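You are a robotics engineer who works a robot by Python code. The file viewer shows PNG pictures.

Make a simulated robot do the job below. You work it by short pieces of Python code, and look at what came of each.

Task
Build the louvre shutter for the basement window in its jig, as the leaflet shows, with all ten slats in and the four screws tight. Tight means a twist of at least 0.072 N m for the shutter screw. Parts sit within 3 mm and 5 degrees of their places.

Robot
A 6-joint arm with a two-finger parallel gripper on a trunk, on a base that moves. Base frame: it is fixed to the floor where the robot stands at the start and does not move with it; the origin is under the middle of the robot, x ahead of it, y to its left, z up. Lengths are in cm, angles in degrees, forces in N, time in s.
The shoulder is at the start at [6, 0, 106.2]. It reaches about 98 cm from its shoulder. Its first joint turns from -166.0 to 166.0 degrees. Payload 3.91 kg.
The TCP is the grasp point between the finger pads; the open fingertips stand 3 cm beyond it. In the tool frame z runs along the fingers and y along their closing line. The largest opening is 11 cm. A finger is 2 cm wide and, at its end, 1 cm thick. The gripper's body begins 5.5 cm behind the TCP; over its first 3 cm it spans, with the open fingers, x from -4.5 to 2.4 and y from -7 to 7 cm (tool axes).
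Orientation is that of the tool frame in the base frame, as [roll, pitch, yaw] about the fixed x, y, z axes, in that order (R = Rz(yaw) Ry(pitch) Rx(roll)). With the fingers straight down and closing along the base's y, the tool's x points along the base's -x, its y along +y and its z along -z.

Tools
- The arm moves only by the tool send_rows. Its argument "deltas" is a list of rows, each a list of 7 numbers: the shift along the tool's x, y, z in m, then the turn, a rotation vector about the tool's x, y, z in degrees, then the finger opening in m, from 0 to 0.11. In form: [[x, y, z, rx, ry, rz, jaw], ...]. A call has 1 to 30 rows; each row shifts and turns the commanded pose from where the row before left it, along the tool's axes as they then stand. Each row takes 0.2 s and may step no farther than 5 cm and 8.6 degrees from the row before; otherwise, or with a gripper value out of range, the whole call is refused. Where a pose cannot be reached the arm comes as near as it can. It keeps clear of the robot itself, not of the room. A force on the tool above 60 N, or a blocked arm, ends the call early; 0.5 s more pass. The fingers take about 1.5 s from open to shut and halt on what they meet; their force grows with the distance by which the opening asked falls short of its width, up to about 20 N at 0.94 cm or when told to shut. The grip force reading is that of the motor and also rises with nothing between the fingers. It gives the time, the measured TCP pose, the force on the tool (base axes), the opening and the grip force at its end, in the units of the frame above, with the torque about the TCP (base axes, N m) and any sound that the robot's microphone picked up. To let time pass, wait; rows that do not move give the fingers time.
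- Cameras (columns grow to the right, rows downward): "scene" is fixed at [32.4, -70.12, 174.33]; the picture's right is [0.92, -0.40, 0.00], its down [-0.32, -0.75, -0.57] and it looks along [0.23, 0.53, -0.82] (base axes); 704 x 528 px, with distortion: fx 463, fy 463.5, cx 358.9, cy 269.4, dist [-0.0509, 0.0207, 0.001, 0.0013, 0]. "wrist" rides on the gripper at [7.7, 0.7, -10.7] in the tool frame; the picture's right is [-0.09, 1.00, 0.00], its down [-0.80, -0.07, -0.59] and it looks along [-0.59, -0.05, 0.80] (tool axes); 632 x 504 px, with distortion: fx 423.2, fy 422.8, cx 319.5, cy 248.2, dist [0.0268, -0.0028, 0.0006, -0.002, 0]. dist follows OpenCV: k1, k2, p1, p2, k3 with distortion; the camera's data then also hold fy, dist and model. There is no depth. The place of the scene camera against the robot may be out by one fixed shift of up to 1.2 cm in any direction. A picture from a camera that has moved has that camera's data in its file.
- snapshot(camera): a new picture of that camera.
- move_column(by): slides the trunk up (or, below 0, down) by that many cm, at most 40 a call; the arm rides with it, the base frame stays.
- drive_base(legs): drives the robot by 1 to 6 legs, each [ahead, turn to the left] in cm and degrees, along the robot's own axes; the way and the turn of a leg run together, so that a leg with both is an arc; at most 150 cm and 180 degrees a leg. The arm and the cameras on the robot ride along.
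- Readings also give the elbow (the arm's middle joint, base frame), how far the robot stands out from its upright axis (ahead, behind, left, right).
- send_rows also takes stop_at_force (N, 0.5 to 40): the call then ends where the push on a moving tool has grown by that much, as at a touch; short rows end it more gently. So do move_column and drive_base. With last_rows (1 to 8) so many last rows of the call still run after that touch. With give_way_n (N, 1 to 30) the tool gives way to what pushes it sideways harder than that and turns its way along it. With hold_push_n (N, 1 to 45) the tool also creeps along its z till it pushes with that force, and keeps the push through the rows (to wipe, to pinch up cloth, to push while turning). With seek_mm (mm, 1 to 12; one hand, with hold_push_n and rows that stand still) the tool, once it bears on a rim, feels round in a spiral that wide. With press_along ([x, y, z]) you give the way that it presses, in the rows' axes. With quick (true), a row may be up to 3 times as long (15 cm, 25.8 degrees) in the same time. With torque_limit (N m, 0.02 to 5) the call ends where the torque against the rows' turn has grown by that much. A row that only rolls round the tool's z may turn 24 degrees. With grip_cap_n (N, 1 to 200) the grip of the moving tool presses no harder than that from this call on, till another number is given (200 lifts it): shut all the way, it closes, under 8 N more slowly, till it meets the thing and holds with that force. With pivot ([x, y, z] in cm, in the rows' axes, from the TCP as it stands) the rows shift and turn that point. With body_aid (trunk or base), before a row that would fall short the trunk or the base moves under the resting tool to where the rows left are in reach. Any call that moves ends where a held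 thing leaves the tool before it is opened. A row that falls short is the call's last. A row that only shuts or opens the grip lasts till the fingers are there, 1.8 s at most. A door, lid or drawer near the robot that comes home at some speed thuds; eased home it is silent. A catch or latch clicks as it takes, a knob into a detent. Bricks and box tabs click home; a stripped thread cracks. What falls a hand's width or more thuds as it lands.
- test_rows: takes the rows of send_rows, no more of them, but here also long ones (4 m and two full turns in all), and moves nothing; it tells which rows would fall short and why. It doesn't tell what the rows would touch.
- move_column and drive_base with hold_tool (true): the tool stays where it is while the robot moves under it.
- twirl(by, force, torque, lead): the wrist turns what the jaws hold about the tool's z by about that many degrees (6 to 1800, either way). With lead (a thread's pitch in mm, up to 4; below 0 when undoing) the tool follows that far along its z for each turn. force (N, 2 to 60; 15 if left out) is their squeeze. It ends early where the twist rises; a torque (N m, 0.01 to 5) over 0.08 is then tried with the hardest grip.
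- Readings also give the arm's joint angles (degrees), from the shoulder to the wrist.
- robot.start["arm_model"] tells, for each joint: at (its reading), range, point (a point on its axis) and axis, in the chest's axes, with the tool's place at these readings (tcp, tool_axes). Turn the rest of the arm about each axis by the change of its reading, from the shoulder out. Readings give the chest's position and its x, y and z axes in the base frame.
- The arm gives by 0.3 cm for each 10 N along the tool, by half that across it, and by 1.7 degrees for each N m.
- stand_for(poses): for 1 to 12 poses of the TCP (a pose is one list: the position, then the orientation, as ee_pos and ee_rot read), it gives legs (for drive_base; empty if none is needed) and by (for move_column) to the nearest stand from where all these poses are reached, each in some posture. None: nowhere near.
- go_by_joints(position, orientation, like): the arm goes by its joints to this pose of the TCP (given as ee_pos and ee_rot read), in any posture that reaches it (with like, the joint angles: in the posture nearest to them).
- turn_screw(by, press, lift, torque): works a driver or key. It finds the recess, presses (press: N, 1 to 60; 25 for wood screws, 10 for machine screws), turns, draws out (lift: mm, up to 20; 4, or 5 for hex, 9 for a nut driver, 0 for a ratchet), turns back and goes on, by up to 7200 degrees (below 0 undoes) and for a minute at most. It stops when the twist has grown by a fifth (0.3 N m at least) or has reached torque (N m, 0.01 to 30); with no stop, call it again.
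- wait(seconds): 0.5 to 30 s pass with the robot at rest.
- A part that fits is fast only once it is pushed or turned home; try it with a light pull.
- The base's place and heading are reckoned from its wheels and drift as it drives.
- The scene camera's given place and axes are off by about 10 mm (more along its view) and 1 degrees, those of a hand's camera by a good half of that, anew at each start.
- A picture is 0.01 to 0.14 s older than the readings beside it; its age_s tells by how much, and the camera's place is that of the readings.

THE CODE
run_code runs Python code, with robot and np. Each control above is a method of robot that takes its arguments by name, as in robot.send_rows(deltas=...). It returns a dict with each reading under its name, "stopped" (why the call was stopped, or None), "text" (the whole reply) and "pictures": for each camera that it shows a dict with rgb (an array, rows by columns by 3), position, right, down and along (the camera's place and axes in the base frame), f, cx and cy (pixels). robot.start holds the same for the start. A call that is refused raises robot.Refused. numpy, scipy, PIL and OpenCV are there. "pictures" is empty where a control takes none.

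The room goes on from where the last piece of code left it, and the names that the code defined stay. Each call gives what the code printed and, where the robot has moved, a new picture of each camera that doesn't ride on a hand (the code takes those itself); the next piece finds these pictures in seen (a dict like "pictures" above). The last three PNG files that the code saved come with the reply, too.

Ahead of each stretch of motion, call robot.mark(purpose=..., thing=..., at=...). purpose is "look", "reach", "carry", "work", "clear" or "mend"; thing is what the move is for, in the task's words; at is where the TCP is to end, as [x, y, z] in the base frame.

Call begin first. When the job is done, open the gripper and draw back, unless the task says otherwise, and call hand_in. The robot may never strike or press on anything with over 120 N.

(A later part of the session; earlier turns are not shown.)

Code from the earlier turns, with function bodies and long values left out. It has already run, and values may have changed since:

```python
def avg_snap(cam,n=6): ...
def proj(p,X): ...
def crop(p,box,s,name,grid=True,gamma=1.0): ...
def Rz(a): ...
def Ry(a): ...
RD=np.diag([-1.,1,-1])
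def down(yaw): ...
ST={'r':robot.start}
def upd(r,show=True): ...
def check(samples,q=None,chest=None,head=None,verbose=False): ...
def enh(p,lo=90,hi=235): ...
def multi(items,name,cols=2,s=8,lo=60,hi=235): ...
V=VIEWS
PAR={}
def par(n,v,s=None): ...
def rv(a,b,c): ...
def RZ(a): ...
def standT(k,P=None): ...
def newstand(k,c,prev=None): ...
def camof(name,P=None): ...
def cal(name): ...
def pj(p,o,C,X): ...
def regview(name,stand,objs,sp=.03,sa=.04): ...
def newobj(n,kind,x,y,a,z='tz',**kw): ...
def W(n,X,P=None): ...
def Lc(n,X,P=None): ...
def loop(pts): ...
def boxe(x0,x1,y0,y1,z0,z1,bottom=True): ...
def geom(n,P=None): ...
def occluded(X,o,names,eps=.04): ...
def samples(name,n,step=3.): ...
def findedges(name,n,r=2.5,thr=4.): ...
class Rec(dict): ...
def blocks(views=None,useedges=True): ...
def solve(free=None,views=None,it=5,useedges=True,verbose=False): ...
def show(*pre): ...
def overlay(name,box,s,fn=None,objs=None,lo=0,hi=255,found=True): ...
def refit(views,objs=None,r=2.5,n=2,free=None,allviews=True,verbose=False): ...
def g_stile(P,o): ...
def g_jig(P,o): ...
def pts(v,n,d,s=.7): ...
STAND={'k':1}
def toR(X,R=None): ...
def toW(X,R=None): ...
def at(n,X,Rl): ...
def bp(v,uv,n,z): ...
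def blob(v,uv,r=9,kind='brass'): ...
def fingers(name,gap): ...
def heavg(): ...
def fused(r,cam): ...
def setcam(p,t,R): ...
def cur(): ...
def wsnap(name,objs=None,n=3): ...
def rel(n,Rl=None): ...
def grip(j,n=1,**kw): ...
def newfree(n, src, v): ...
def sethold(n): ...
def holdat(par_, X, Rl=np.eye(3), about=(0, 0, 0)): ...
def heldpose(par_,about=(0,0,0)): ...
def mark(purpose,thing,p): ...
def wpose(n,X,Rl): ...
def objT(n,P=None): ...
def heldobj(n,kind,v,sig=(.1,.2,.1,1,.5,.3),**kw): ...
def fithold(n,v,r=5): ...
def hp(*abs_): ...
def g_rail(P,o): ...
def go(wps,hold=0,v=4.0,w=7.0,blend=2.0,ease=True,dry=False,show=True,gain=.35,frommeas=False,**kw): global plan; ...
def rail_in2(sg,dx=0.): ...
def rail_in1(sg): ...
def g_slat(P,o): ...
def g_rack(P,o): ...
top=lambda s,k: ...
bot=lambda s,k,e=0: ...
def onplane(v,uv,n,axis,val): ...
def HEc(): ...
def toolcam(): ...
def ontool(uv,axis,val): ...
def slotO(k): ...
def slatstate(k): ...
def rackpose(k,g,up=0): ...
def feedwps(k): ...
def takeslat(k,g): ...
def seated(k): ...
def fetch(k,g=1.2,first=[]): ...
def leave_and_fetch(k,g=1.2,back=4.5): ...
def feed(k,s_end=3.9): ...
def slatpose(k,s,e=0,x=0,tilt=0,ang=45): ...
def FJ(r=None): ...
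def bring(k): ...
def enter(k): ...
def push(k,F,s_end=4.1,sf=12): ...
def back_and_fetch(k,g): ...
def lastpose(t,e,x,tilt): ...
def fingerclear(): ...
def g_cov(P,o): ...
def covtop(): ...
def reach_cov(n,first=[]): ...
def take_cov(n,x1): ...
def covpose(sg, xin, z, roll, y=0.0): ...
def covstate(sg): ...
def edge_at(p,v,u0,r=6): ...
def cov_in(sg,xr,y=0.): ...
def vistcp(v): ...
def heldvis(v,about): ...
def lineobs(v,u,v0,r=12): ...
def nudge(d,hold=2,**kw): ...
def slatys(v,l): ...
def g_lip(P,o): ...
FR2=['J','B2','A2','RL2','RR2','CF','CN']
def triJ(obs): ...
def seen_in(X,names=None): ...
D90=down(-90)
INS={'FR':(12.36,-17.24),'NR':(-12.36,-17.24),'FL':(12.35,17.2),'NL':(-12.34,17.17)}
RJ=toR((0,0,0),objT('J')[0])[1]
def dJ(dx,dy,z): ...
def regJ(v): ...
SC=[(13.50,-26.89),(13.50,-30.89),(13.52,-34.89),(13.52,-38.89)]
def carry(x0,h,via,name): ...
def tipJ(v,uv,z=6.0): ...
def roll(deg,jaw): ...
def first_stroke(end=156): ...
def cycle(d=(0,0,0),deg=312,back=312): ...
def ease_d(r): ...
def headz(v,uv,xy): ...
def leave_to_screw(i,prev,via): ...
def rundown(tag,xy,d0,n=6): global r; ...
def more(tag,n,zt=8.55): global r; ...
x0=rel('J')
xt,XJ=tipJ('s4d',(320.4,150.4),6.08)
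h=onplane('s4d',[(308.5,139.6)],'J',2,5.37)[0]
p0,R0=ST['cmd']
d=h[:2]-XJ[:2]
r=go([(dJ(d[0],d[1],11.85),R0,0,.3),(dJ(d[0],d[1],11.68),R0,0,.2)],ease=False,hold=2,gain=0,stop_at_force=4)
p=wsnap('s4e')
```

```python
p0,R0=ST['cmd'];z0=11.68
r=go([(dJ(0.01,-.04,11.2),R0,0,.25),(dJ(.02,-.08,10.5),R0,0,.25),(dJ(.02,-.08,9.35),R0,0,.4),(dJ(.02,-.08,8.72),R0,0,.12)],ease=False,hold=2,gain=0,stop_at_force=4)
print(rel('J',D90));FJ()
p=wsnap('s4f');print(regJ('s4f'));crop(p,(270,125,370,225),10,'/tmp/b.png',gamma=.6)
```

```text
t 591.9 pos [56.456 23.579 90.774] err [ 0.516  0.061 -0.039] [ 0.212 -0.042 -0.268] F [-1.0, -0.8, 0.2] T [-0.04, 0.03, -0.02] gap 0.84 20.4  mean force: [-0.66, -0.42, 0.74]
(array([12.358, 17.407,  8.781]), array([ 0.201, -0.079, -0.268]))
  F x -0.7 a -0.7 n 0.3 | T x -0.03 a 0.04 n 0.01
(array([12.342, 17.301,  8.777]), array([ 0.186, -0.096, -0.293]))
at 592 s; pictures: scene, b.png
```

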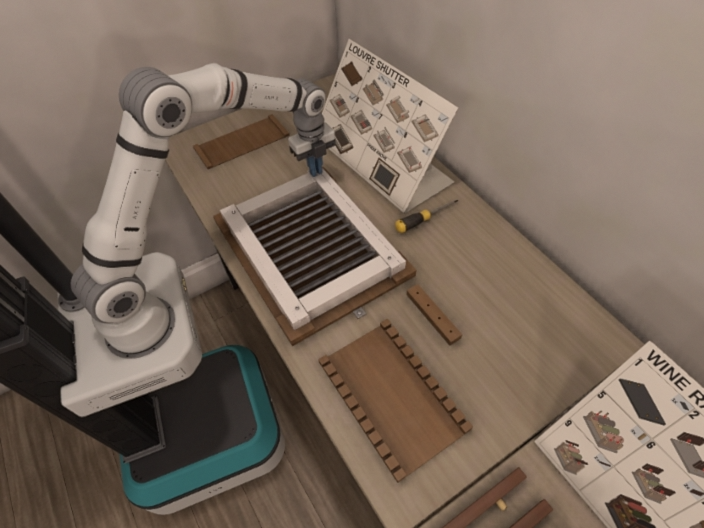

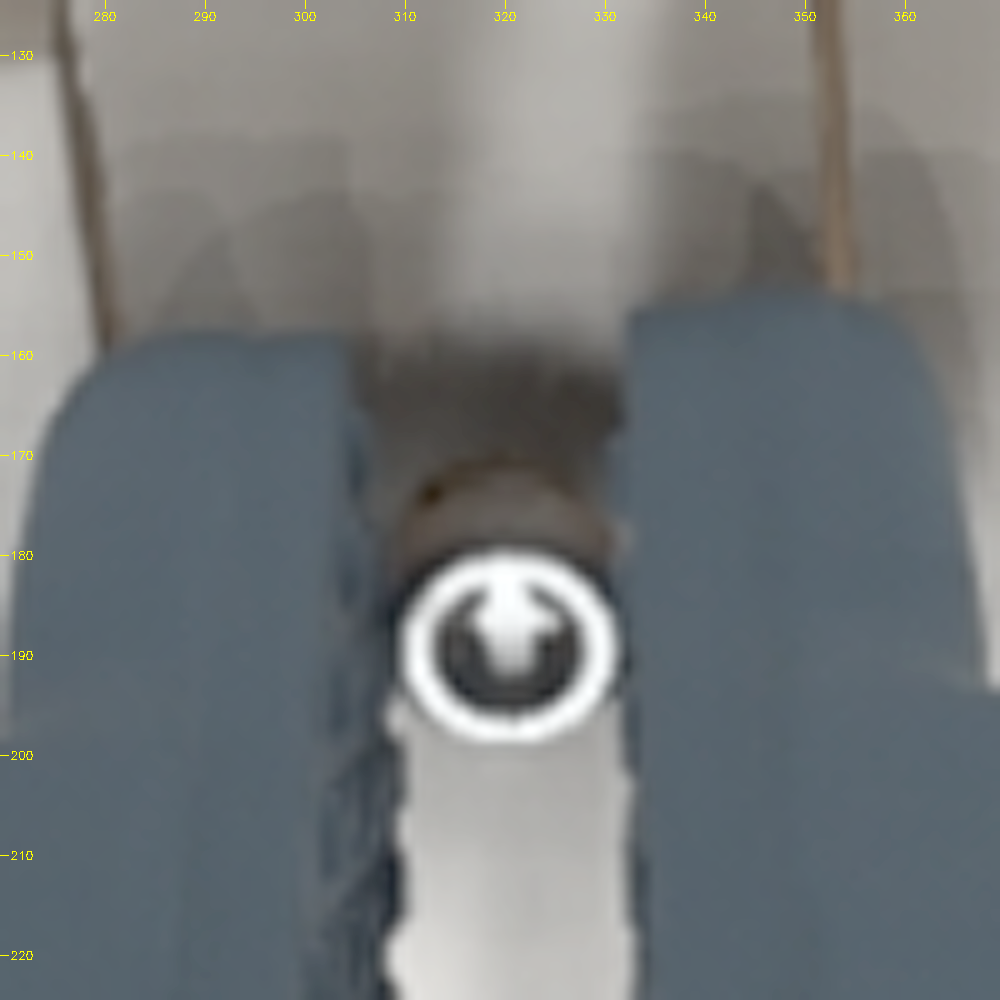

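```python
mark('work','screw 4',at('J',(*INS['FL'],8.5),D90)[0])
d=156-ST['r']['joint angles'][6]
r=upd(robot.send_rows(deltas=[[0,0,.0005,0,0,0,0]]+roll(d,0)+[[0,0,0,0,0,0,0]]),False)
print('first',round(d),r['t'],rel('J').round(2),r['contact_force'],r['stopped'])
r=cycle(RJ@np.array([-.02,-.1,-.07]));wsnap('s4g');print(regJ('s4g')[0])
more('s4j',2,zt=8.55)
multi([(V[v],(295,160,345,210)) for v in ('s4g','s4j0','s4j1')],'/tmp/a.png',cols=3,s=9,lo=0,hi=160)
```

```text
first 52 593.1 [12.4  17.41  8.75] [2.8, -2.0, 2.5] None
601.1 [12.21 17.23  8.61] q7 155.9 F [1.6, -1.0, -1.4] T [-0.04, -0.01, -0.03] gap 0.84 19.4 None
[12.203 17.137  8.504]
608.6 [12.23 17.27  8.73] q7 156.6 F [-0.5, -2.5, -1.0] T [-0.06, 0.06, -0.01] gap 0.78 19.8 None
    [12.259 17.189  8.633]
616.0 [12.32 17.29  8.6 ] q7 156.0 F [-0.7, -0.1, 0.1] T [-0.03, 0.01, 0.0] gap 0.79 19.6 None
    [12.277 17.176  8.546]
at 616 s; pictures: scene, a.png
```

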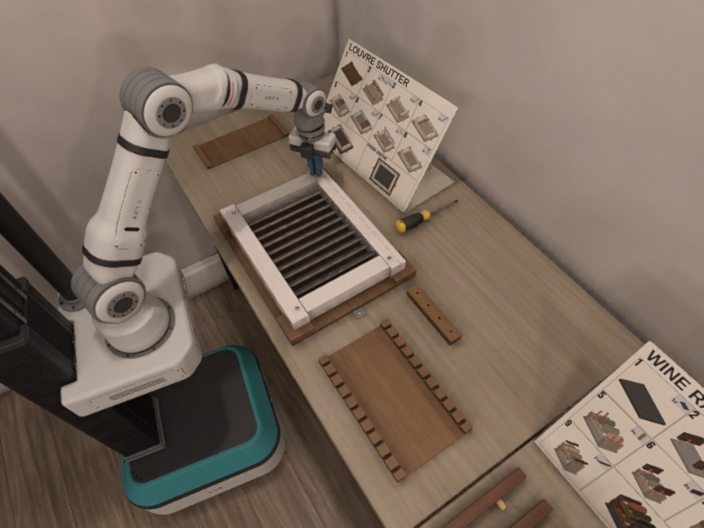

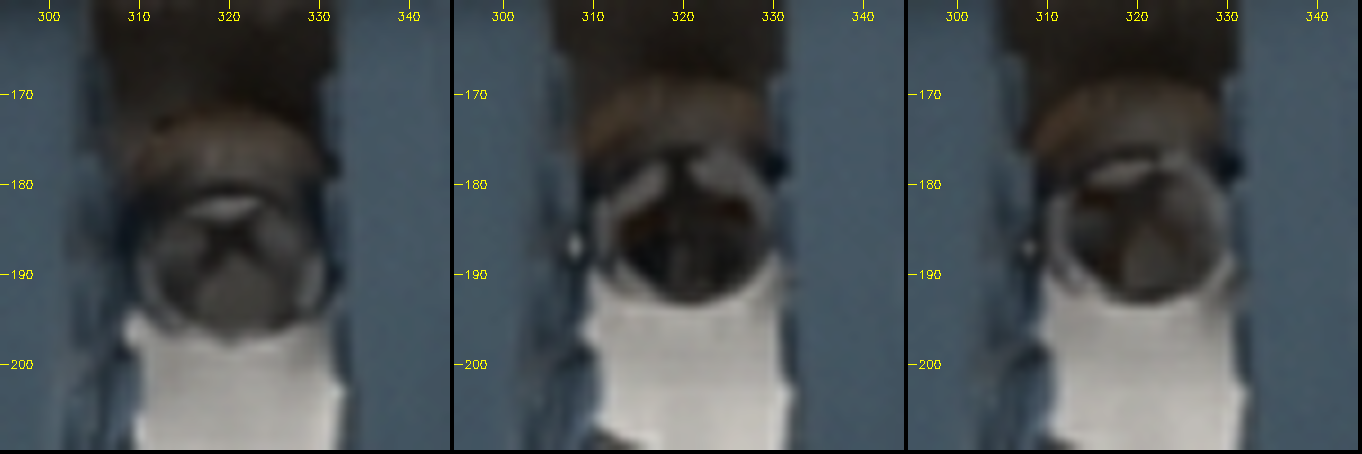

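```python
more('s4k',3,zt=8.55)
for v,uv in [('s4g',(320,189.2)),('s4j0',(320.2,185)),('s4j1',(320,185))]: print(v,headz(v,uv,(12.29,17.2)))
```

```text
623.5 [12.28 17.26  8.69] q7 156.1 F [0.5, 2.7, 2.3] T [0.08, -0.01, 0.02] gap 0.75 19.9 None
    [12.27 17.21  8.66]
631.7 [12.29 17.21  8.58] q7 155.9 F [-0.1, 1.0, -1.1] T [0.06, 0.0, -0.02] gap 0.84 19.9 None
    [12.285 17.157  8.462]
639.3 [12.28 17.21  8.62] q7 156.2 F [-0.3, -0.5, 1.7] T [0.04, 0.04, -0.02] gap 0.76 20.6 None
    [12.272 17.149  8.483]
s4g [12.277 17.221  6.23 ]
s4j0 [12.281 17.215  5.914]
s4j1 [12.281 17.213  5.836]
at 639 s; pictures: scene, a.png
```

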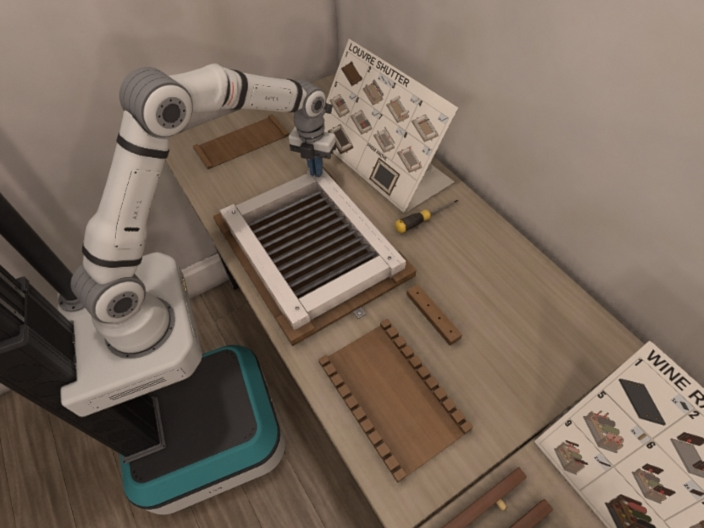

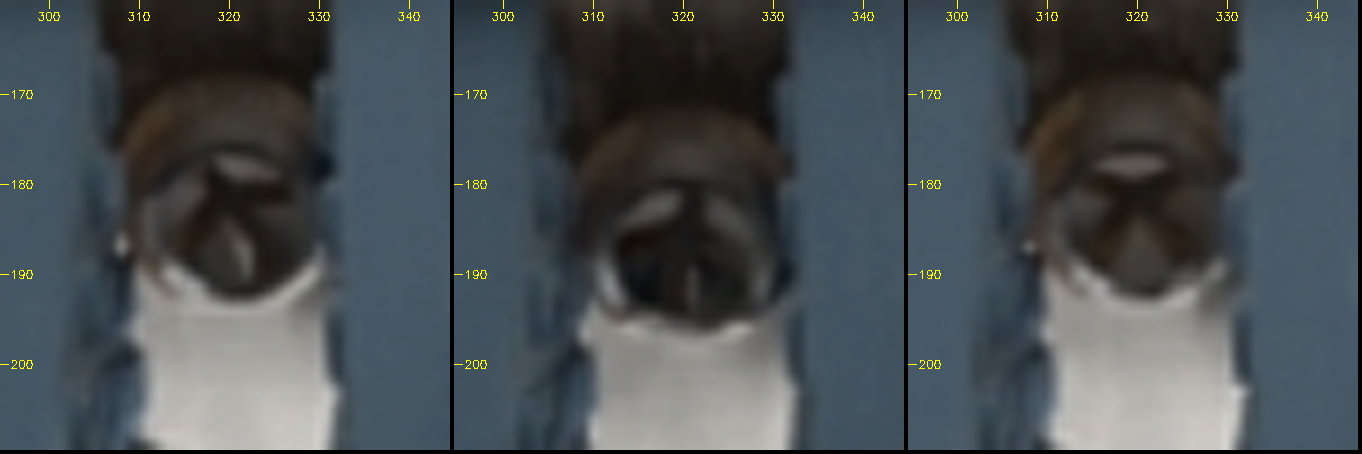

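```python
print(headz('s4k2',(320,184.4),(12.29,17.2)))
print('tip',triJ([('st1',(563.7,226.3)),('st0',(611.5,283.5)),('S6',(457.5,199.7))]))
print('tip',triJ([('st1',(563.7,226.3)),('S6',(457.5,199.7))]))
print('hole',triJ([('b6',(444.3,112.8)),('c1',(490.3,248.7)),('S6',(400.3,220.9))]))
for z in (1.5,1.6,1.7):
    print(z,onplane('b6',[(415.5,110),(435,109.5),(480,107),(510,104),(560,100),(580,98.5),(630,95)],'J',2,z).round(2).tolist())
    print(z,onplane('c1',[(475,239),(520,229),(600,213),(630,204)],'J',2,z).round(2).tolist())
print(onplane('b6',[(435,83.5),(435,135.5),(480,81),(480,132),(560,79),(560,121),(600,92),(600,101.5)],'J',2,1.6).round(2))
print({k:round(float(v),2) for k,v in PAR.items() if k.startswith(('j','J'))})
print([k for k in PAR][:200])
```

```text
[12.296 17.19   5.748]
tip (array([41.24, -8.77,  0.92]), array([0.08, 0.02, 0.1 ]))
tip (array([43.8 , -6.61, -2.55]), array([0.05, 0.05]))
hole (array([22.62, -7.84,  3.11]), array([0.04, 0.03, 0.05]))
1.5 [[21.14, -8.12, 1.5], [22.43, -8.19, 1.5], [25.39, -8.24, 1.5], [27.33, -8.19, 1.5], [30.53, -8.18, 1.5], [31.79, -8.18, 1.5], [34.91, -8.21, 1.5]]
1.5 [[22.66, -8.26, 1.5], [25.54, -8.16, 1.5], [30.82, -8.14, 1.5], [32.76, -7.89, 1.5]]
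1.6 [[21.12, -8.09, 1.6], [22.41, -8.15, 1.6], [25.36, -8.21, 1.6], [27.29, -8.16, 1.6], [30.47, -8.14, 1.6], [31.73, -8.15, 1.6], [34.85, -8.17, 1.6]]
1.6 [[22.59, -8.17, 1.6], [25.45, -8.08, 1.6], [30.71, -8.05, 1.6], [32.64, -7.81, 1.6]]
1.7 [[21.1, -8.05, 1.7], [22.38, -8.11, 1.7], [25.32, -8.17, 1.7], [27.25, -8.12, 1.7], [30.42, -8.11, 1.7], [31.67, -8.11, 1.7], [34.78, -8.14, 1.7]]
1.7 [[22.52, -8.09, 1.7], [25.37, -8.0, 1.7], [30.6, -7.97, 1.7], [32.52, -7.73, 1.7]]
[[22.25 -6.47  1.6 ]
 [22.57 -9.97  1.6 ]
 [25.1  -6.53  1.6 ]
 [25.63 -9.94  1.6 ]
 [30.12 -6.8   1.6 ]
 [30.85 -9.57  1.6 ]
 [32.88 -7.83  1.6 ]
 [33.08 -8.45  1.6 ]]
{'j_X': 15.02, 'j_Y': 20.03, 'j_T': 1.94, 'j_Lx': 4.03, 'j_Ly': 5.02, 'j_H0': 1.19, 'j_H1': 2.56, 'j_px': 10.9, 'j_py': 13.94, 'j_ph': 1.42, 'J_x': 47.52, 'J_y': 4.27, 'J_a': 10.23, 'jig0_x': 0.03, 'jig0_y': -0.01, 'jig0_z': 0.0, 'jig0_a': -0.05, 'jig0_b': -0.02, 'jig0_c': 0.03}
['he_x', 'sc_x', 'he_y', 'sc_y', 'he_z', 'sc_z', 'he_a', 'sc_a', 'he_b', 'sc_b', 'he_c', 'sc_c', 'tz', 's_L', 's_W', 's_R', 's_H1', 's_H2', 's_E', 's_P', 's_F', 's_Ix', 's_Iy', 'j_X', 'j_Y', 'j_T', 'j_Lx', 'j_Ly', 'j_H0', 'j_H1', 'j_px', 'j_py', 'j_ph', 'J_x', 'J_y', 'J_a', 'A0_x', 'A0_y', 'A0_a', 'B0_x', 'B0_y', 'B0_a', 'k1_x', 'k1_y', 'k1_a', 'k1_z', 'w0_x', 'w0_y', 'w0_z', 'w0_a', 'w0_b', 'w0_c', 'jig0_x', 'jig0_y', 'jig0_z', 'jig0_a', 'jig0_b', 'jig0_c', 'st0_x', 'st0_y', 'st0_z', 'st0_a', 'st0_b', 'st0_c', 'st1_x', 'st1_y', 'st1_z', 'st1_a', 'st1_b', 'st1_c', 'st2_x', 'st2_y', 'st2_z', 'st2_a', 'st2_b', 'st2_c', 'b1_x', 'b1_y', 'b1_z', 'b1_a', 'b1_b', 'b1_c', 'q_y0', 'q_p', 'q_w', 'q_d', 'q_t', 'b2_x', 'b2_y', 'b2_z', 'b2_a', 'b2_b', 'b2_c', 'b3_x', 'b3_y', 'b3_z', 'b3_a', 'b3_b', 'b3_c', 'B0h_x', 'B0h_y', 'B0h_a', 'b4_x', 'b4_y', 'b4_z', 'b4_a', 'b4_b', 'b4_c',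 'b5_x', 'b5_y', 'b5_z', 'b5_a', 'b5_b', 'b5_c', 'B1_x', 'B1_y', 'B1_a', 'b6_x', 'b6_y', 'b6_z', 'b6_a', 'b6_b', 'b6_c', 'B1_z', 'a1_x', 'a1_y', 'a1_z', 'a1_a', 'a1_b', 'a1_c', 'a2_x', 'a2_y', 'a2_z', 'a2_a', 'a2_b', 'a2_c', 'A0h_x', 'A0h_y', 'A0h_a', 'k2_x', 'k2_y', 'k2_a', 'k2_z', 'a3_x', 'a3_y', 'a3_z', 'a3_a', 'a3_b', 'a3_c', 'Ah_x', 'Ah_y', 'Ah_z', 'Ah_rx', 'Ah_ry', 'Ah_a', 'a4_x', 'a4_y', 'a4_z', 'a4_a', 'a4_b', 'a4_c', 'Ah4_x', 'Ah4_y', 'Ah4_z', 'Ah4_rx', 'Ah4_ry', 'Ah4_a', 'A1_x', 'A1_y', 'A1_a', 'a5_x', 'a5_y', 'a5_z', 'a5_a', 'a5_b', 'a5_c', 'A1_z', 'r_B', 'r_L', 'r_W', 'r_H', 'r_T0', 'r_T1', 'r_I', 'R1_x', 'R1_y', 'R1_a', 'R2_x', 'R2_y', 'R2_a', 'r1_x', 'r1_y', 'r1_z', 'r1_a', 'r1_b', 'r1_c', 'r2_x', 'r2_y', 'r2_z', 'r2_a']
at 639 s; pictures: none, as the robot has not moved
```

```python
D0=down(0)
x0=rel('J');mark('clear','screw 4',at('J',(x0[0],x0[1],11),D0)[0])
r=grip(1.6);ST['cmd']=cur()
x0=rel('J');Rl=objT('J')[0].T@toW(*cur())[1]
w=[at('J',(x0[0],x0[1],11),Rl)+(1.8,1.5),at('J',(17,6,16),down(-75))+(3.5,4),at('J',(23.6,-8.2,18),D0)+(5.0,4)]
mark('reach','screwdriver',at('J',(22.4,-8.15,3.15),D0)[0])
r=go(w,hold=1,gain=0,w=8)
print(rel('J',D0),r['joint angles'])
p=wsnap('d1');crop(p,(0,0,632,320),2.2,'/tmp/a.png');crop(p,(250,30,400,305),5,'/tmp/b.png')
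```

```text
pos [56.47, 23.46, 90.55] rot [179.8, 0.0, 47.5] F [-0.3, 0.6, -0.4] T [0.01, 0.01, -0.02] gap 1.57 gf 0.0 stop None
   > mean force: [0.21, -0.46, 1.68]
   > joints allow a turn about the tool's z of: [10.0, -320.0]
t 645.0 pos [ 72.19    0.483 100.015] err [0.117 0.104 0.023] [ 0.372 -0.006  0.32 ] F [0.7, -0.1, -0.2] T [-0.01, 0.03, 0.03] gap 4.94 0.0 
(array([23.734, -8.119, 18.023]), array([ 0.365, -0.072,  0.32 ])) [-0.4, 47.7, 0.0, 47.6, 0.3, 84.7, -10.3]
at 645 s; pictures: scene, a.png, b.png
```

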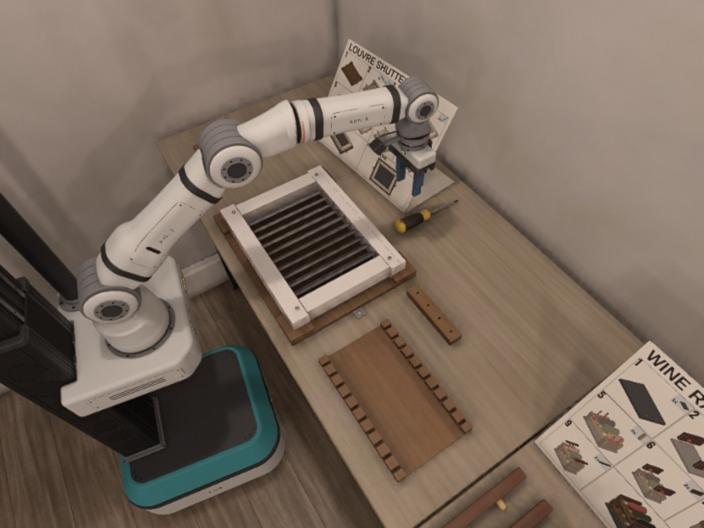

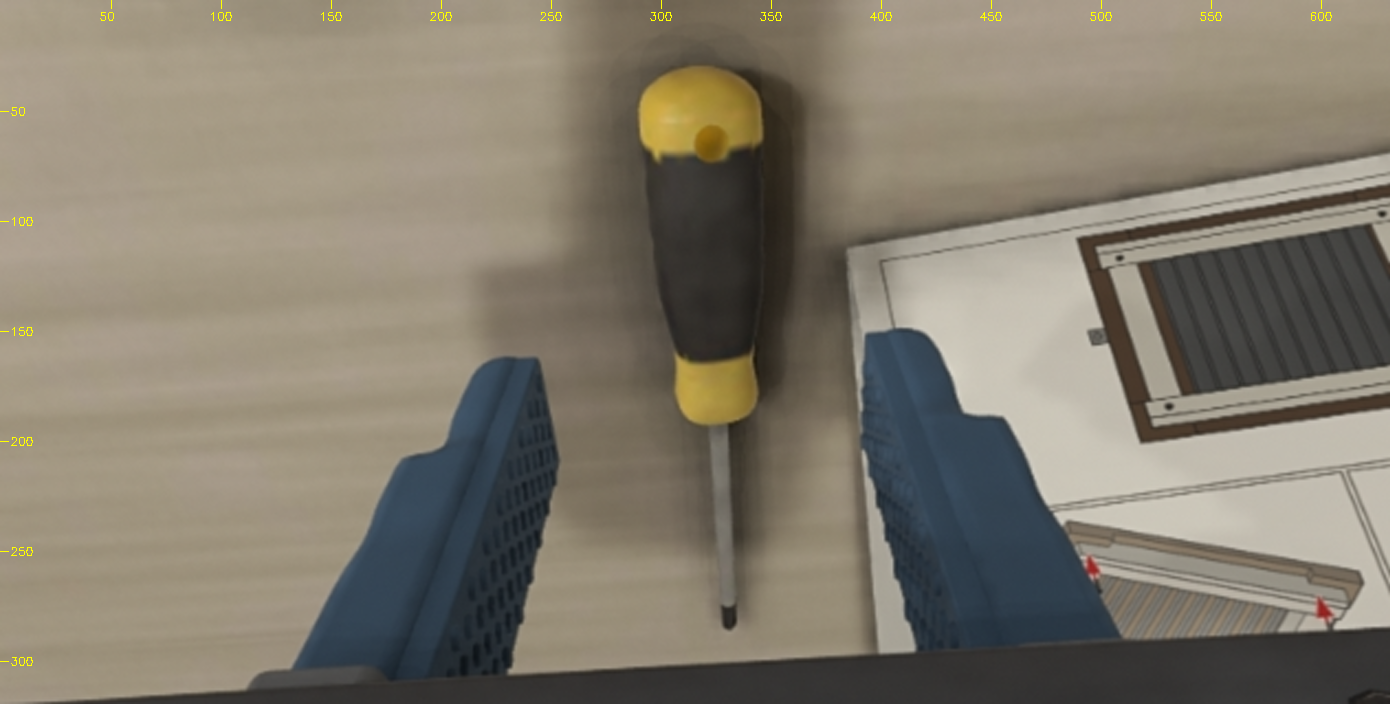

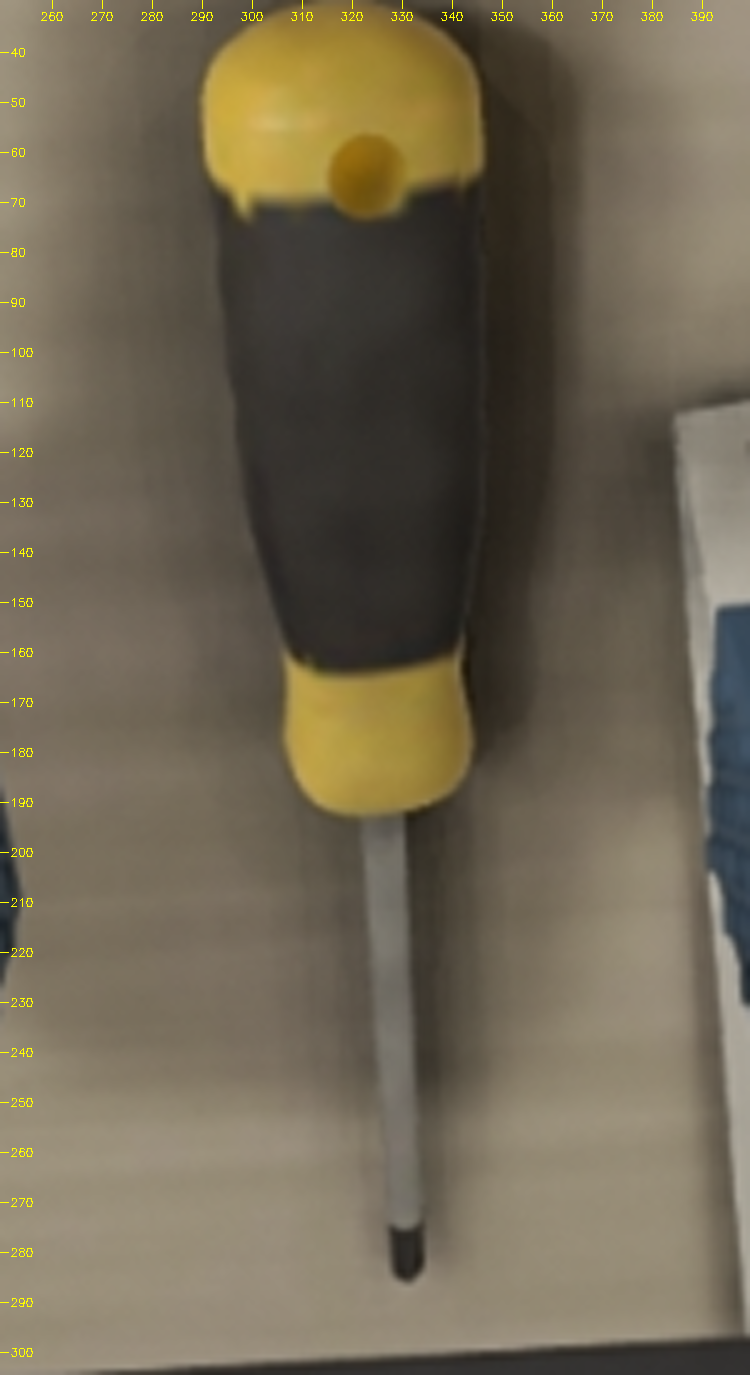

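```python
regview('d1',STAND['k'],['J'],.045,.04)
print('tip',triJ([('d1',(331.0,285.6)),('S6',(457.7,199.5))]),triJ([('d1',(331.0,285.6)),('S6',(457.7,199.5)),('st1',(563.7,226.3))]))
print('black start',triJ([('d1',(330.6,275)),('S6',(454.2,201.3))]))
print('hole',triJ([('d1',(323,64.8)),('b6',(444.3,112.8)),('c1',(490.3,248.7))]))
E=[((297,40),(340,37.5)),((290.2,50),(346,47)),((291,62),(346.4,59)),((293.3,80),(346.5,77)),((295.5,100),(346.6,97)),((297.8,120),(346.3,117)),((301,140),(344.8,137)),((306.8,161),(341.6,159)),((306.5,177),(344.2,175)),((322,200),(330.7,200)),((326.5,265),(333.7,265))]
for a,b in E:
    P=onplane('d1',[a,b],'J',2,1.6);print(P.mean(0).round(2),np.linalg.norm(P[0]-P[1]).round(2))
print(onplane('d1',[(318,29.7),(331,285.6),(326,192.5)],'J',2,1.6),onplane('d1',[(331,285.6)],'J',2,1.0))
print('leaflet corner',onplane('d1',[(384.7,112.3)],'J',2,0.1))
```

```text
tip (array([41.67, -8.49,  0.42]), array([0.05, 0.05])) (array([41.63, -8.49,  0.48]), array([0.04, 0.07, 0.04]))
black start (array([40.47, -8.45,  0.38]), array([0.05, 0.05]))
hole (array([22.64, -7.85,  3.11]), array([0.02, 0.02, 0.02]))
[21.55 -8.02  1.6 ] 2.49
[22.06 -8.08  1.6 ] 3.28
[22.72 -8.1   1.6 ] 3.31
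[23.74 -8.11  1.6 ] 3.26
[24.95 -8.13  1.6 ] 3.22
[26.22 -8.16  1.6 ] 3.14
[27.57 -8.2   1.6 ] 2.93
[29.12 -8.22  1.6 ] 2.4
[30.34 -8.23  1.6 ] 2.66
[32.28 -8.29  1.6 ] 0.64
[38.42 -8.39  1.6 ] 0.59
[[21.08  -8.008  1.6  ]
 [40.681 -8.449  1.6  ]
 [31.659 -8.269  1.6  ]] [[41.216 -8.468  1.   ]]
leaflet corner [[26.653 -3.926  0.1  ]]
at 645 s; pictures: none, as the robot has not moved
```

```python
DG=down(-1.1);ST['cmd']=cur()
w=[at('J',(22.25,-8.09,7.5),DG)+(4.7,3.0),at('J',(22.25,-8.09,4.2),DG)+(4.6,1.5),at('J',(22.25,-8.09,3.22),DG)+(4.6,.5)]
r=go(w,hold=2,gain=0)
print(rel('J',DG),r['joint angles'])
p=wsnap('d2');crop(p,(0,0,632,320),2.2,'/tmp/a.png');crop(p,(230,110,410,305),6,'/tmp/b.png')
```

```text
t 647.5 pos [70.685  0.167 85.07 ] err [-0.04  -0.081 -0.142] [-0.141 -0.008  0.047] F [-0.1, 0.6, -0.4] T [-0.02, 0.02, -0.01] gap 4.66 0.1  mean force: [-0.01, -0.02, -0.31]
(array([22.197, -8.163,  3.078]), array([-0.14 ,  0.018,  0.047])) [-0.2, 50.0, 0.0, 66.7, -0.2, 63.3, -9.0]
at 648 s; pictures: scene, a.png, b.png
```

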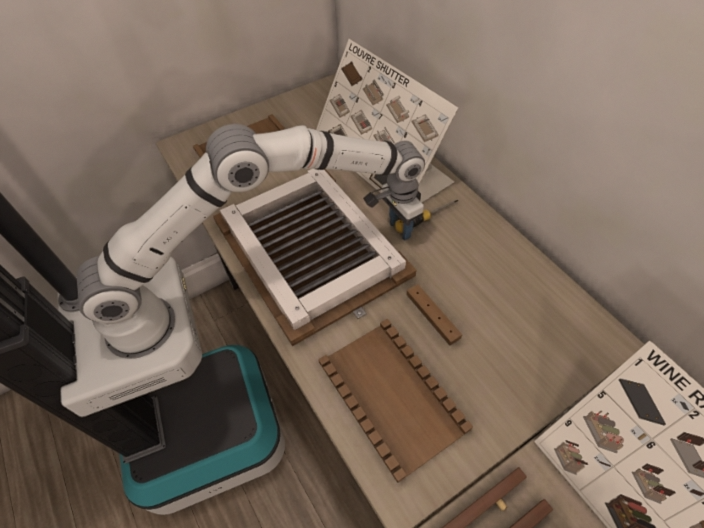

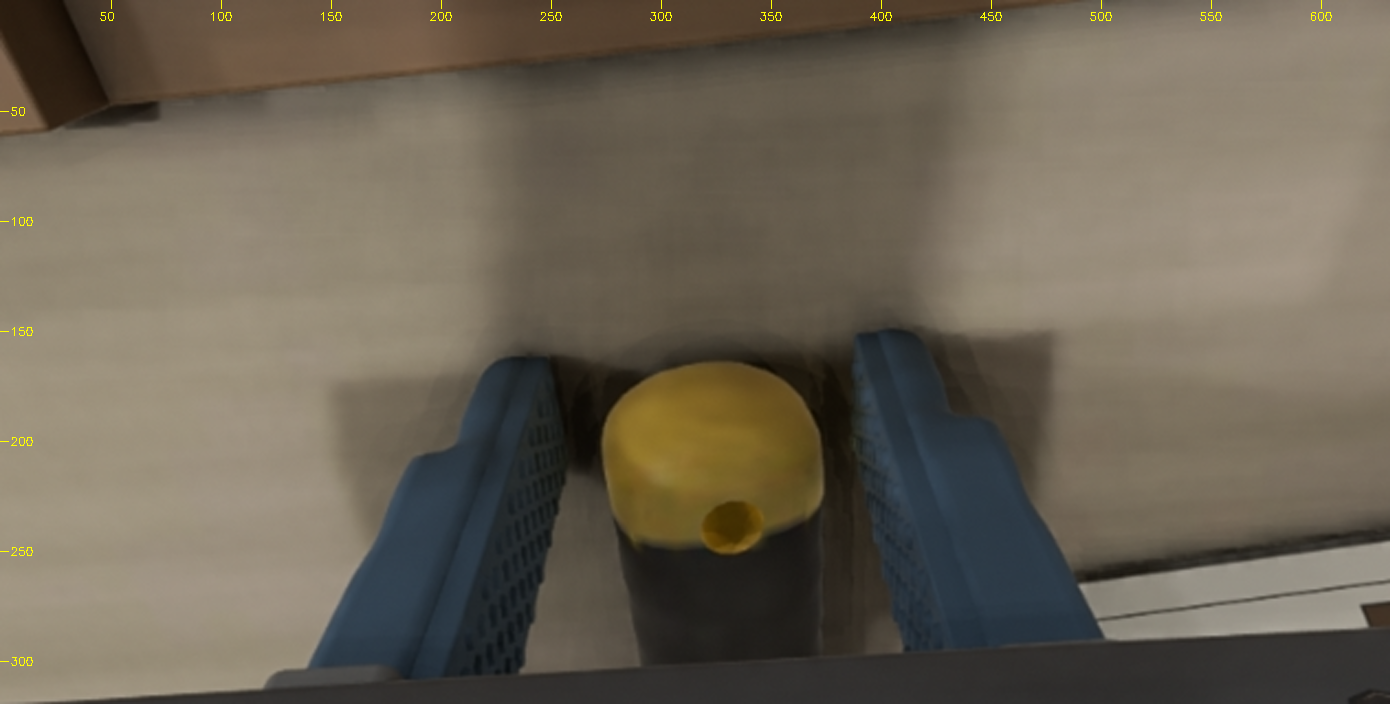

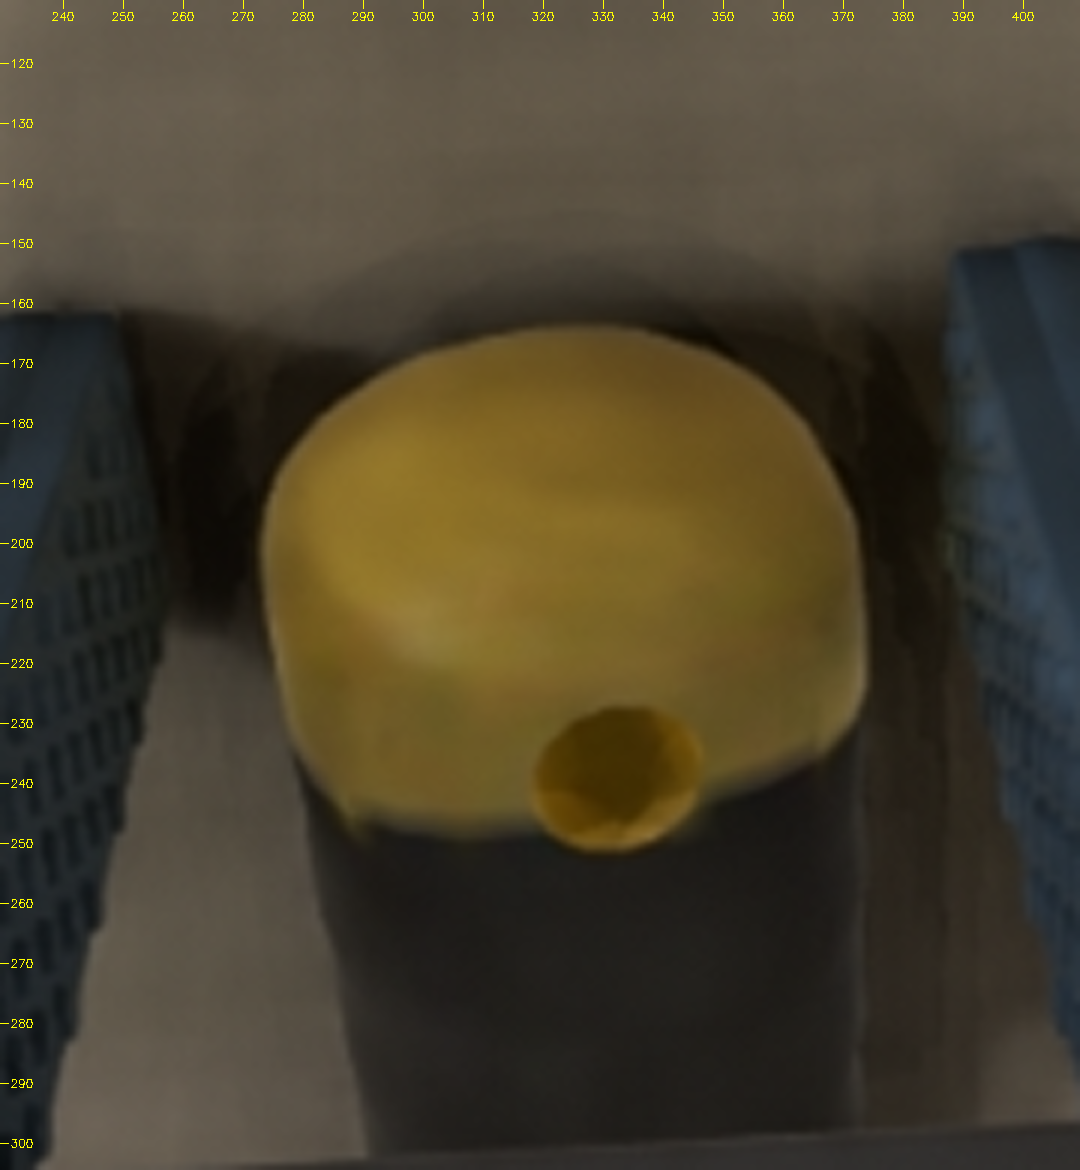

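```python
print(ontool([(273,200),(372.5,200),(374,222),(276,222),(326,163.3),(283,260),(373,260),(290,295),(373.5,293)],2,1.53))
print('hole',triJ([('d1',(323,64.8)),('b6',(444.3,112.8))]),ontool([(332.3,239.3)],2,3.08-3.11))
r=grip(0);print(rel('J',DG))
p=wsnap('d3');crop(p,(230,110,410,305),6,'/tmp/b.png',gamma=.7)
s=avg_snap('scene',4);crop(s,(370,170,475,250),10,'/tmp/a.png')
```

```text
[[ 0.228 -1.56   1.53 ]
 [-0.028  1.707  1.53 ]
 [-0.897  1.752  1.53 ]
 [-0.636 -1.585  1.53 ]
 [ 1.399  0.277  1.53 ]
 [-2.295 -1.567  1.53 ]
 [-2.55   1.707  1.53 ]
 [-4.038 -1.525  1.53 ]
 [-4.182  1.715  1.53 ]]
hole (array([22.62, -7.84,  3.17]), array([0.01, 0.01])) [[-0.402  0.328 -0.03 ]]
pos [70.65, 0.18, 85.14] rot [-179.8, -0.1, -170.8] F [-0.4, -0.5, 1.1] T [0.0, 0.03, -0.04] gap 2.43 gf 20.0 stop None
   > mean force: [-0.17, 0.04, 0.28]
   > joints allow a turn about the tool's z of: [180.0, -160.0]
(array([22.186, -8.164,  3.107]), array([-0.147,  0.078,  0.014]))
at 649 s; pictures: scene, b.png, a.png
```

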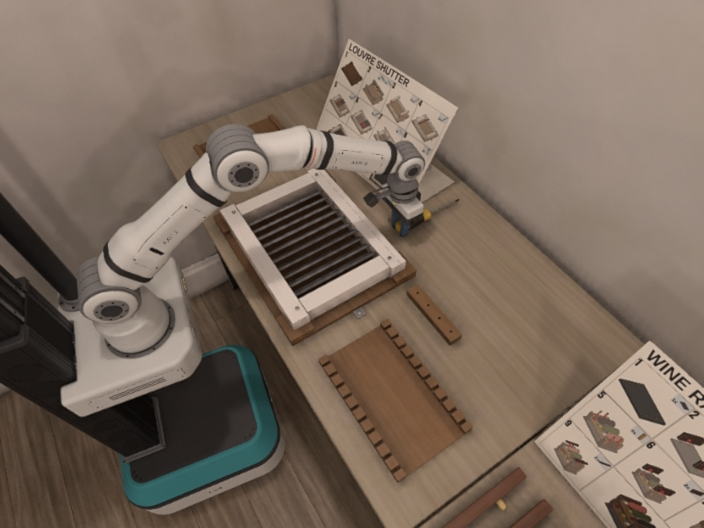

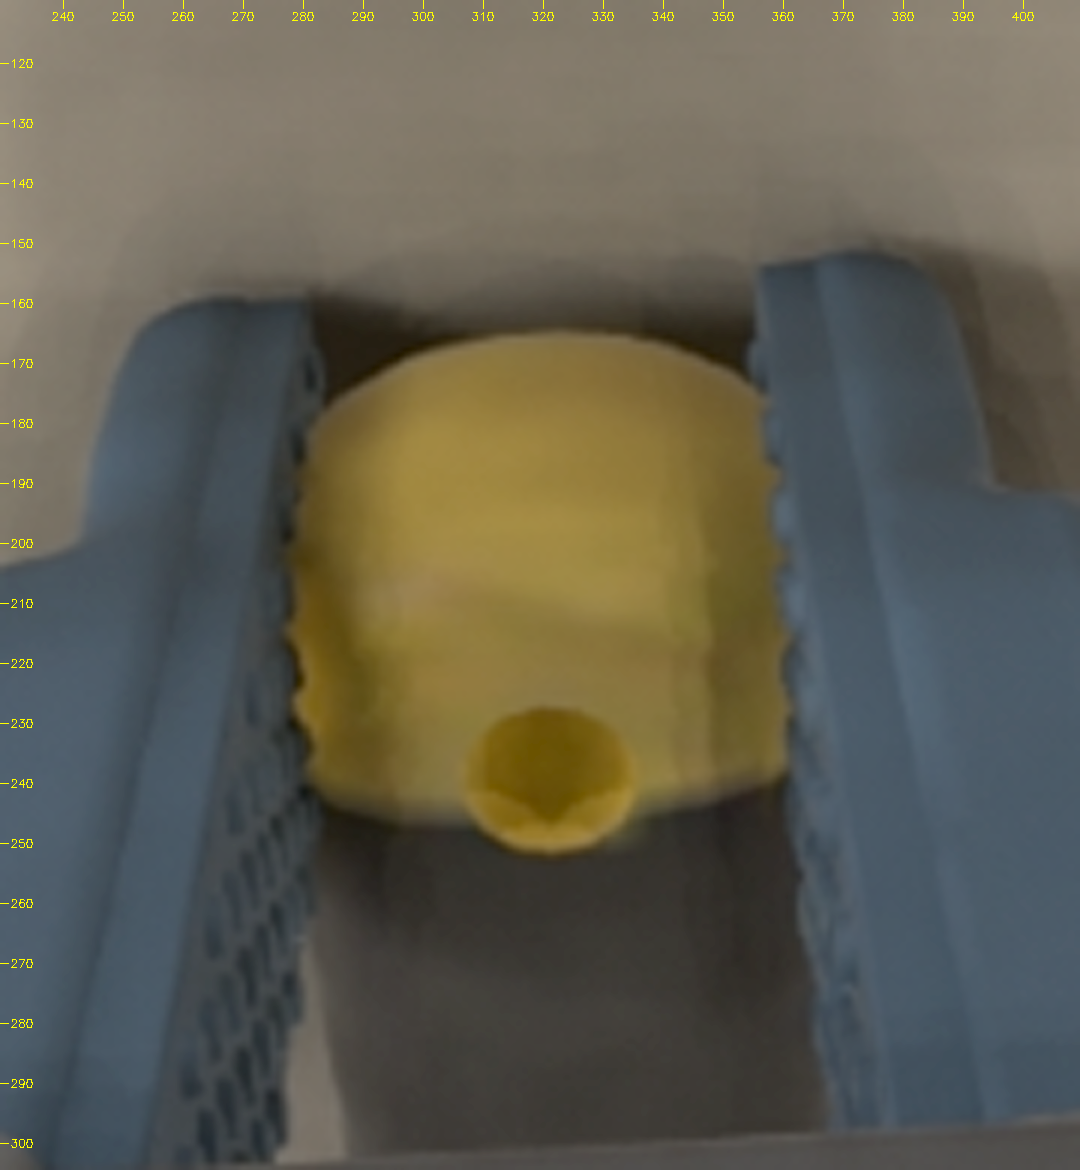

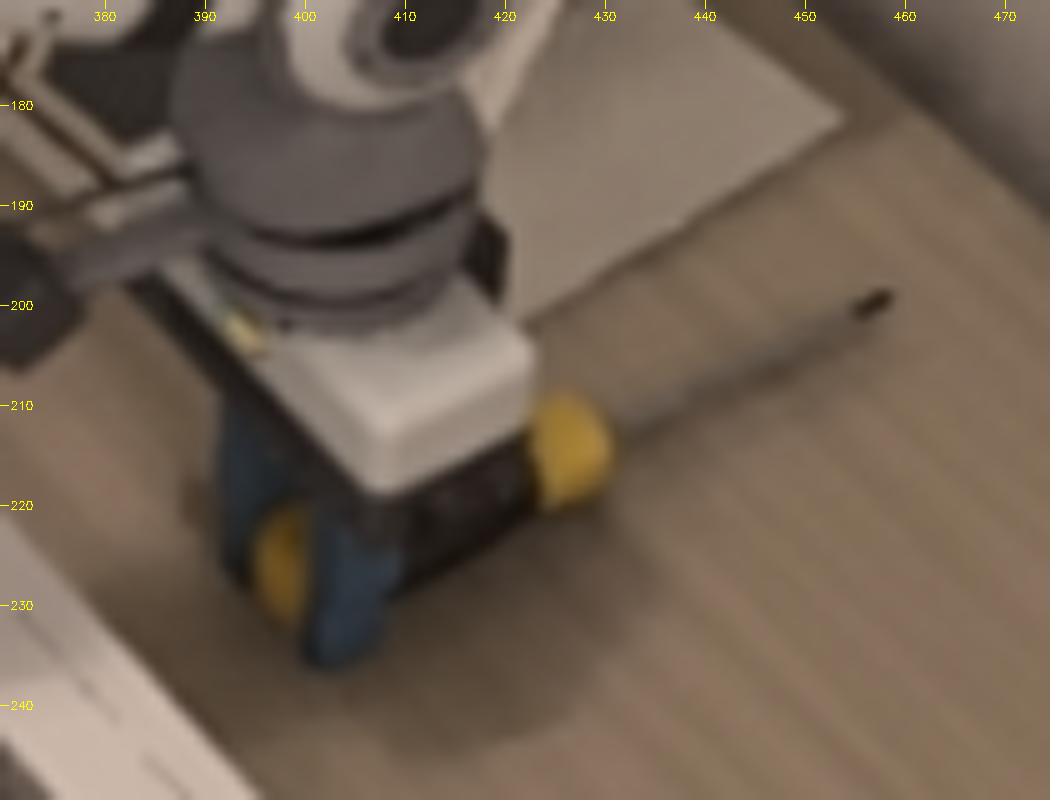

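```python
TT=np.array([-19.6,0,2.5])
def bytip(X,Rl,T=None,jaw=0,v=None):
    T=TT if T is None else T
    w=at('J',np.array(X,float)-Rl@T,Rl)+(jaw,)
    return w+((v,) if v else ())
def ori(yaw,pitch): return Rz(yaw)@Ry(pitch)@RD
x0=rel('J');tip0=x0+DG@TT;print(tip0);DRV0=dict(tcp=x0.copy(),tip=tip0.copy())
ST['cmd']=cur()
w=[bytip(tip0+(-.3,-.2,3.5),DG,v=1.5),bytip((32,-19,6),ori(35,10),v=3.5),bytip((14,-24.0,4.2),ori(90,35),v=3.5)]
mark('carry','screwdriver',w[-1][0])
s=go(w,dry=True,w=7)
RJw=objT('J')[0]
for P,R,j in s: 
    t,Rw=toW(P,R);print(Lc('J',t).round(1),Lc('J',t+Rw@TT).round(1))
```

```text
[41.782 -8.54   0.607]
rows 20 ik worst 0.00 qmin [  -0.   42.    0.   47.  -36.   61. -103.] qmax [17. 53.  0. 66. -0. 84. -9.] maxstep [2. 2. 0. 4. 3. 4. 8.]
every row is in reach
[22.2 -8.2  3.5] [41.7 -8.6  1. ]
[22.1 -8.2  4.5] [41.7 -8.6  2. ]
[21.9 -8.6  5.9] [41.5 -8.8  3.3]
[ 21.4 -10.3   7. ] [40.9 -9.6  4.2]
[ 20.6 -13.3   7.8] [ 40.  -10.9   4.5]
[ 19.8 -16.6   8.6] [ 38.8 -12.3   4.8]
[ 19.  -19.8   9.4] [ 37.4 -13.8   5.1]
[ 18.3 -23.   10.2] [ 35.9 -15.4   5.4]
[ 17.5 -26.2  11. ] [ 34.1 -17.    5.7]
[ 16.8 -28.9  11.7] [ 32.3 -18.3   5.8]
[ 16.3 -30.7  12.4] [ 30.6 -18.7   5.8]
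[ 16.  -31.7  13.1] [ 28.8 -18.6   5.5]
[ 15.7 -32.7  13.7] [ 26.9 -18.7   5.3]
[ 15.4 -33.7  14.3] [ 24.8 -19.    5. ]
[ 15.1 -34.7  15. ] [ 22.7 -19.5   4.8]
[ 14.9 -35.7  15.6] [ 20.5 -20.3   4.6]
[ 14.6 -36.7  16.2] [ 18.3 -21.3   4.4]
[ 14.3 -37.7  16.9] [ 16.1 -22.6   4.3]
[ 14.1 -38.4  17.3] [ 14.6 -23.6   4.2]
[ 14.  -38.6  17.5] [ 14.  -24.    4.2]
at 649 s; pictures: scene
```

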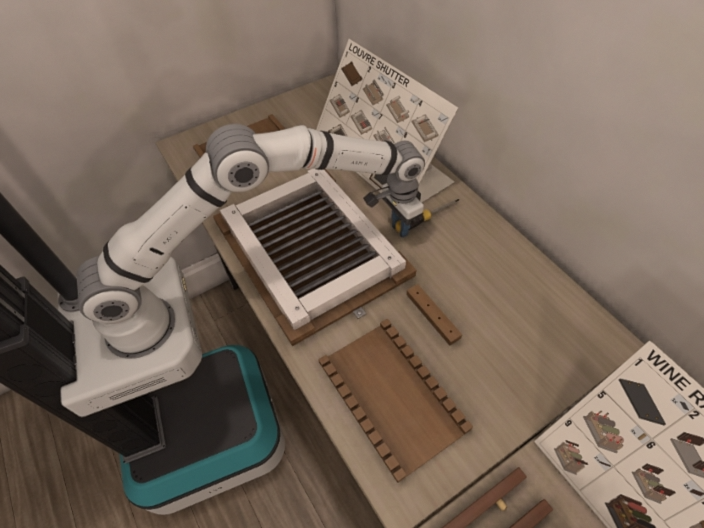

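```python
w=[bytip(tip0+(-.2,-.1,3.5),DG,v=1.3)]
r=go(w,hold=2,gain=0)
p=wsnap('d4');crop(p,(230,110,410,305),5,'/tmp/b.png',gamma=.7)
s=avg_snap('scene',4)
def sc_uv(X): return proj(cal('S6'),W('J',np.array(X,float).reshape(-1,3)))
def nowJ(T):
    t,R=toW(*cur());return Lc('J',t+R@np.array(T,float))
print(nowJ(TT),sc_uv(nowJ(TT)),sc_uv(tip0))
crop(s,(390,160,490,240),10,'/tmp/a.png')
```

```text
t 650.1 pos [70.55   0.046 88.651] err [0.054 0.016 0.052] [-0.207  0.122  0.073] F [0.7, -0.9, -0.5] T [-0.01, 0.08, -0.02] gap 2.43 19.9  mean force: [-0.02, 0.48, -0.75]
[41.632 -8.617  4.106] [[460.085 190.013]] [[458.341 198.804]]
at 650 s; pictures: scene, b.png, a.png
```

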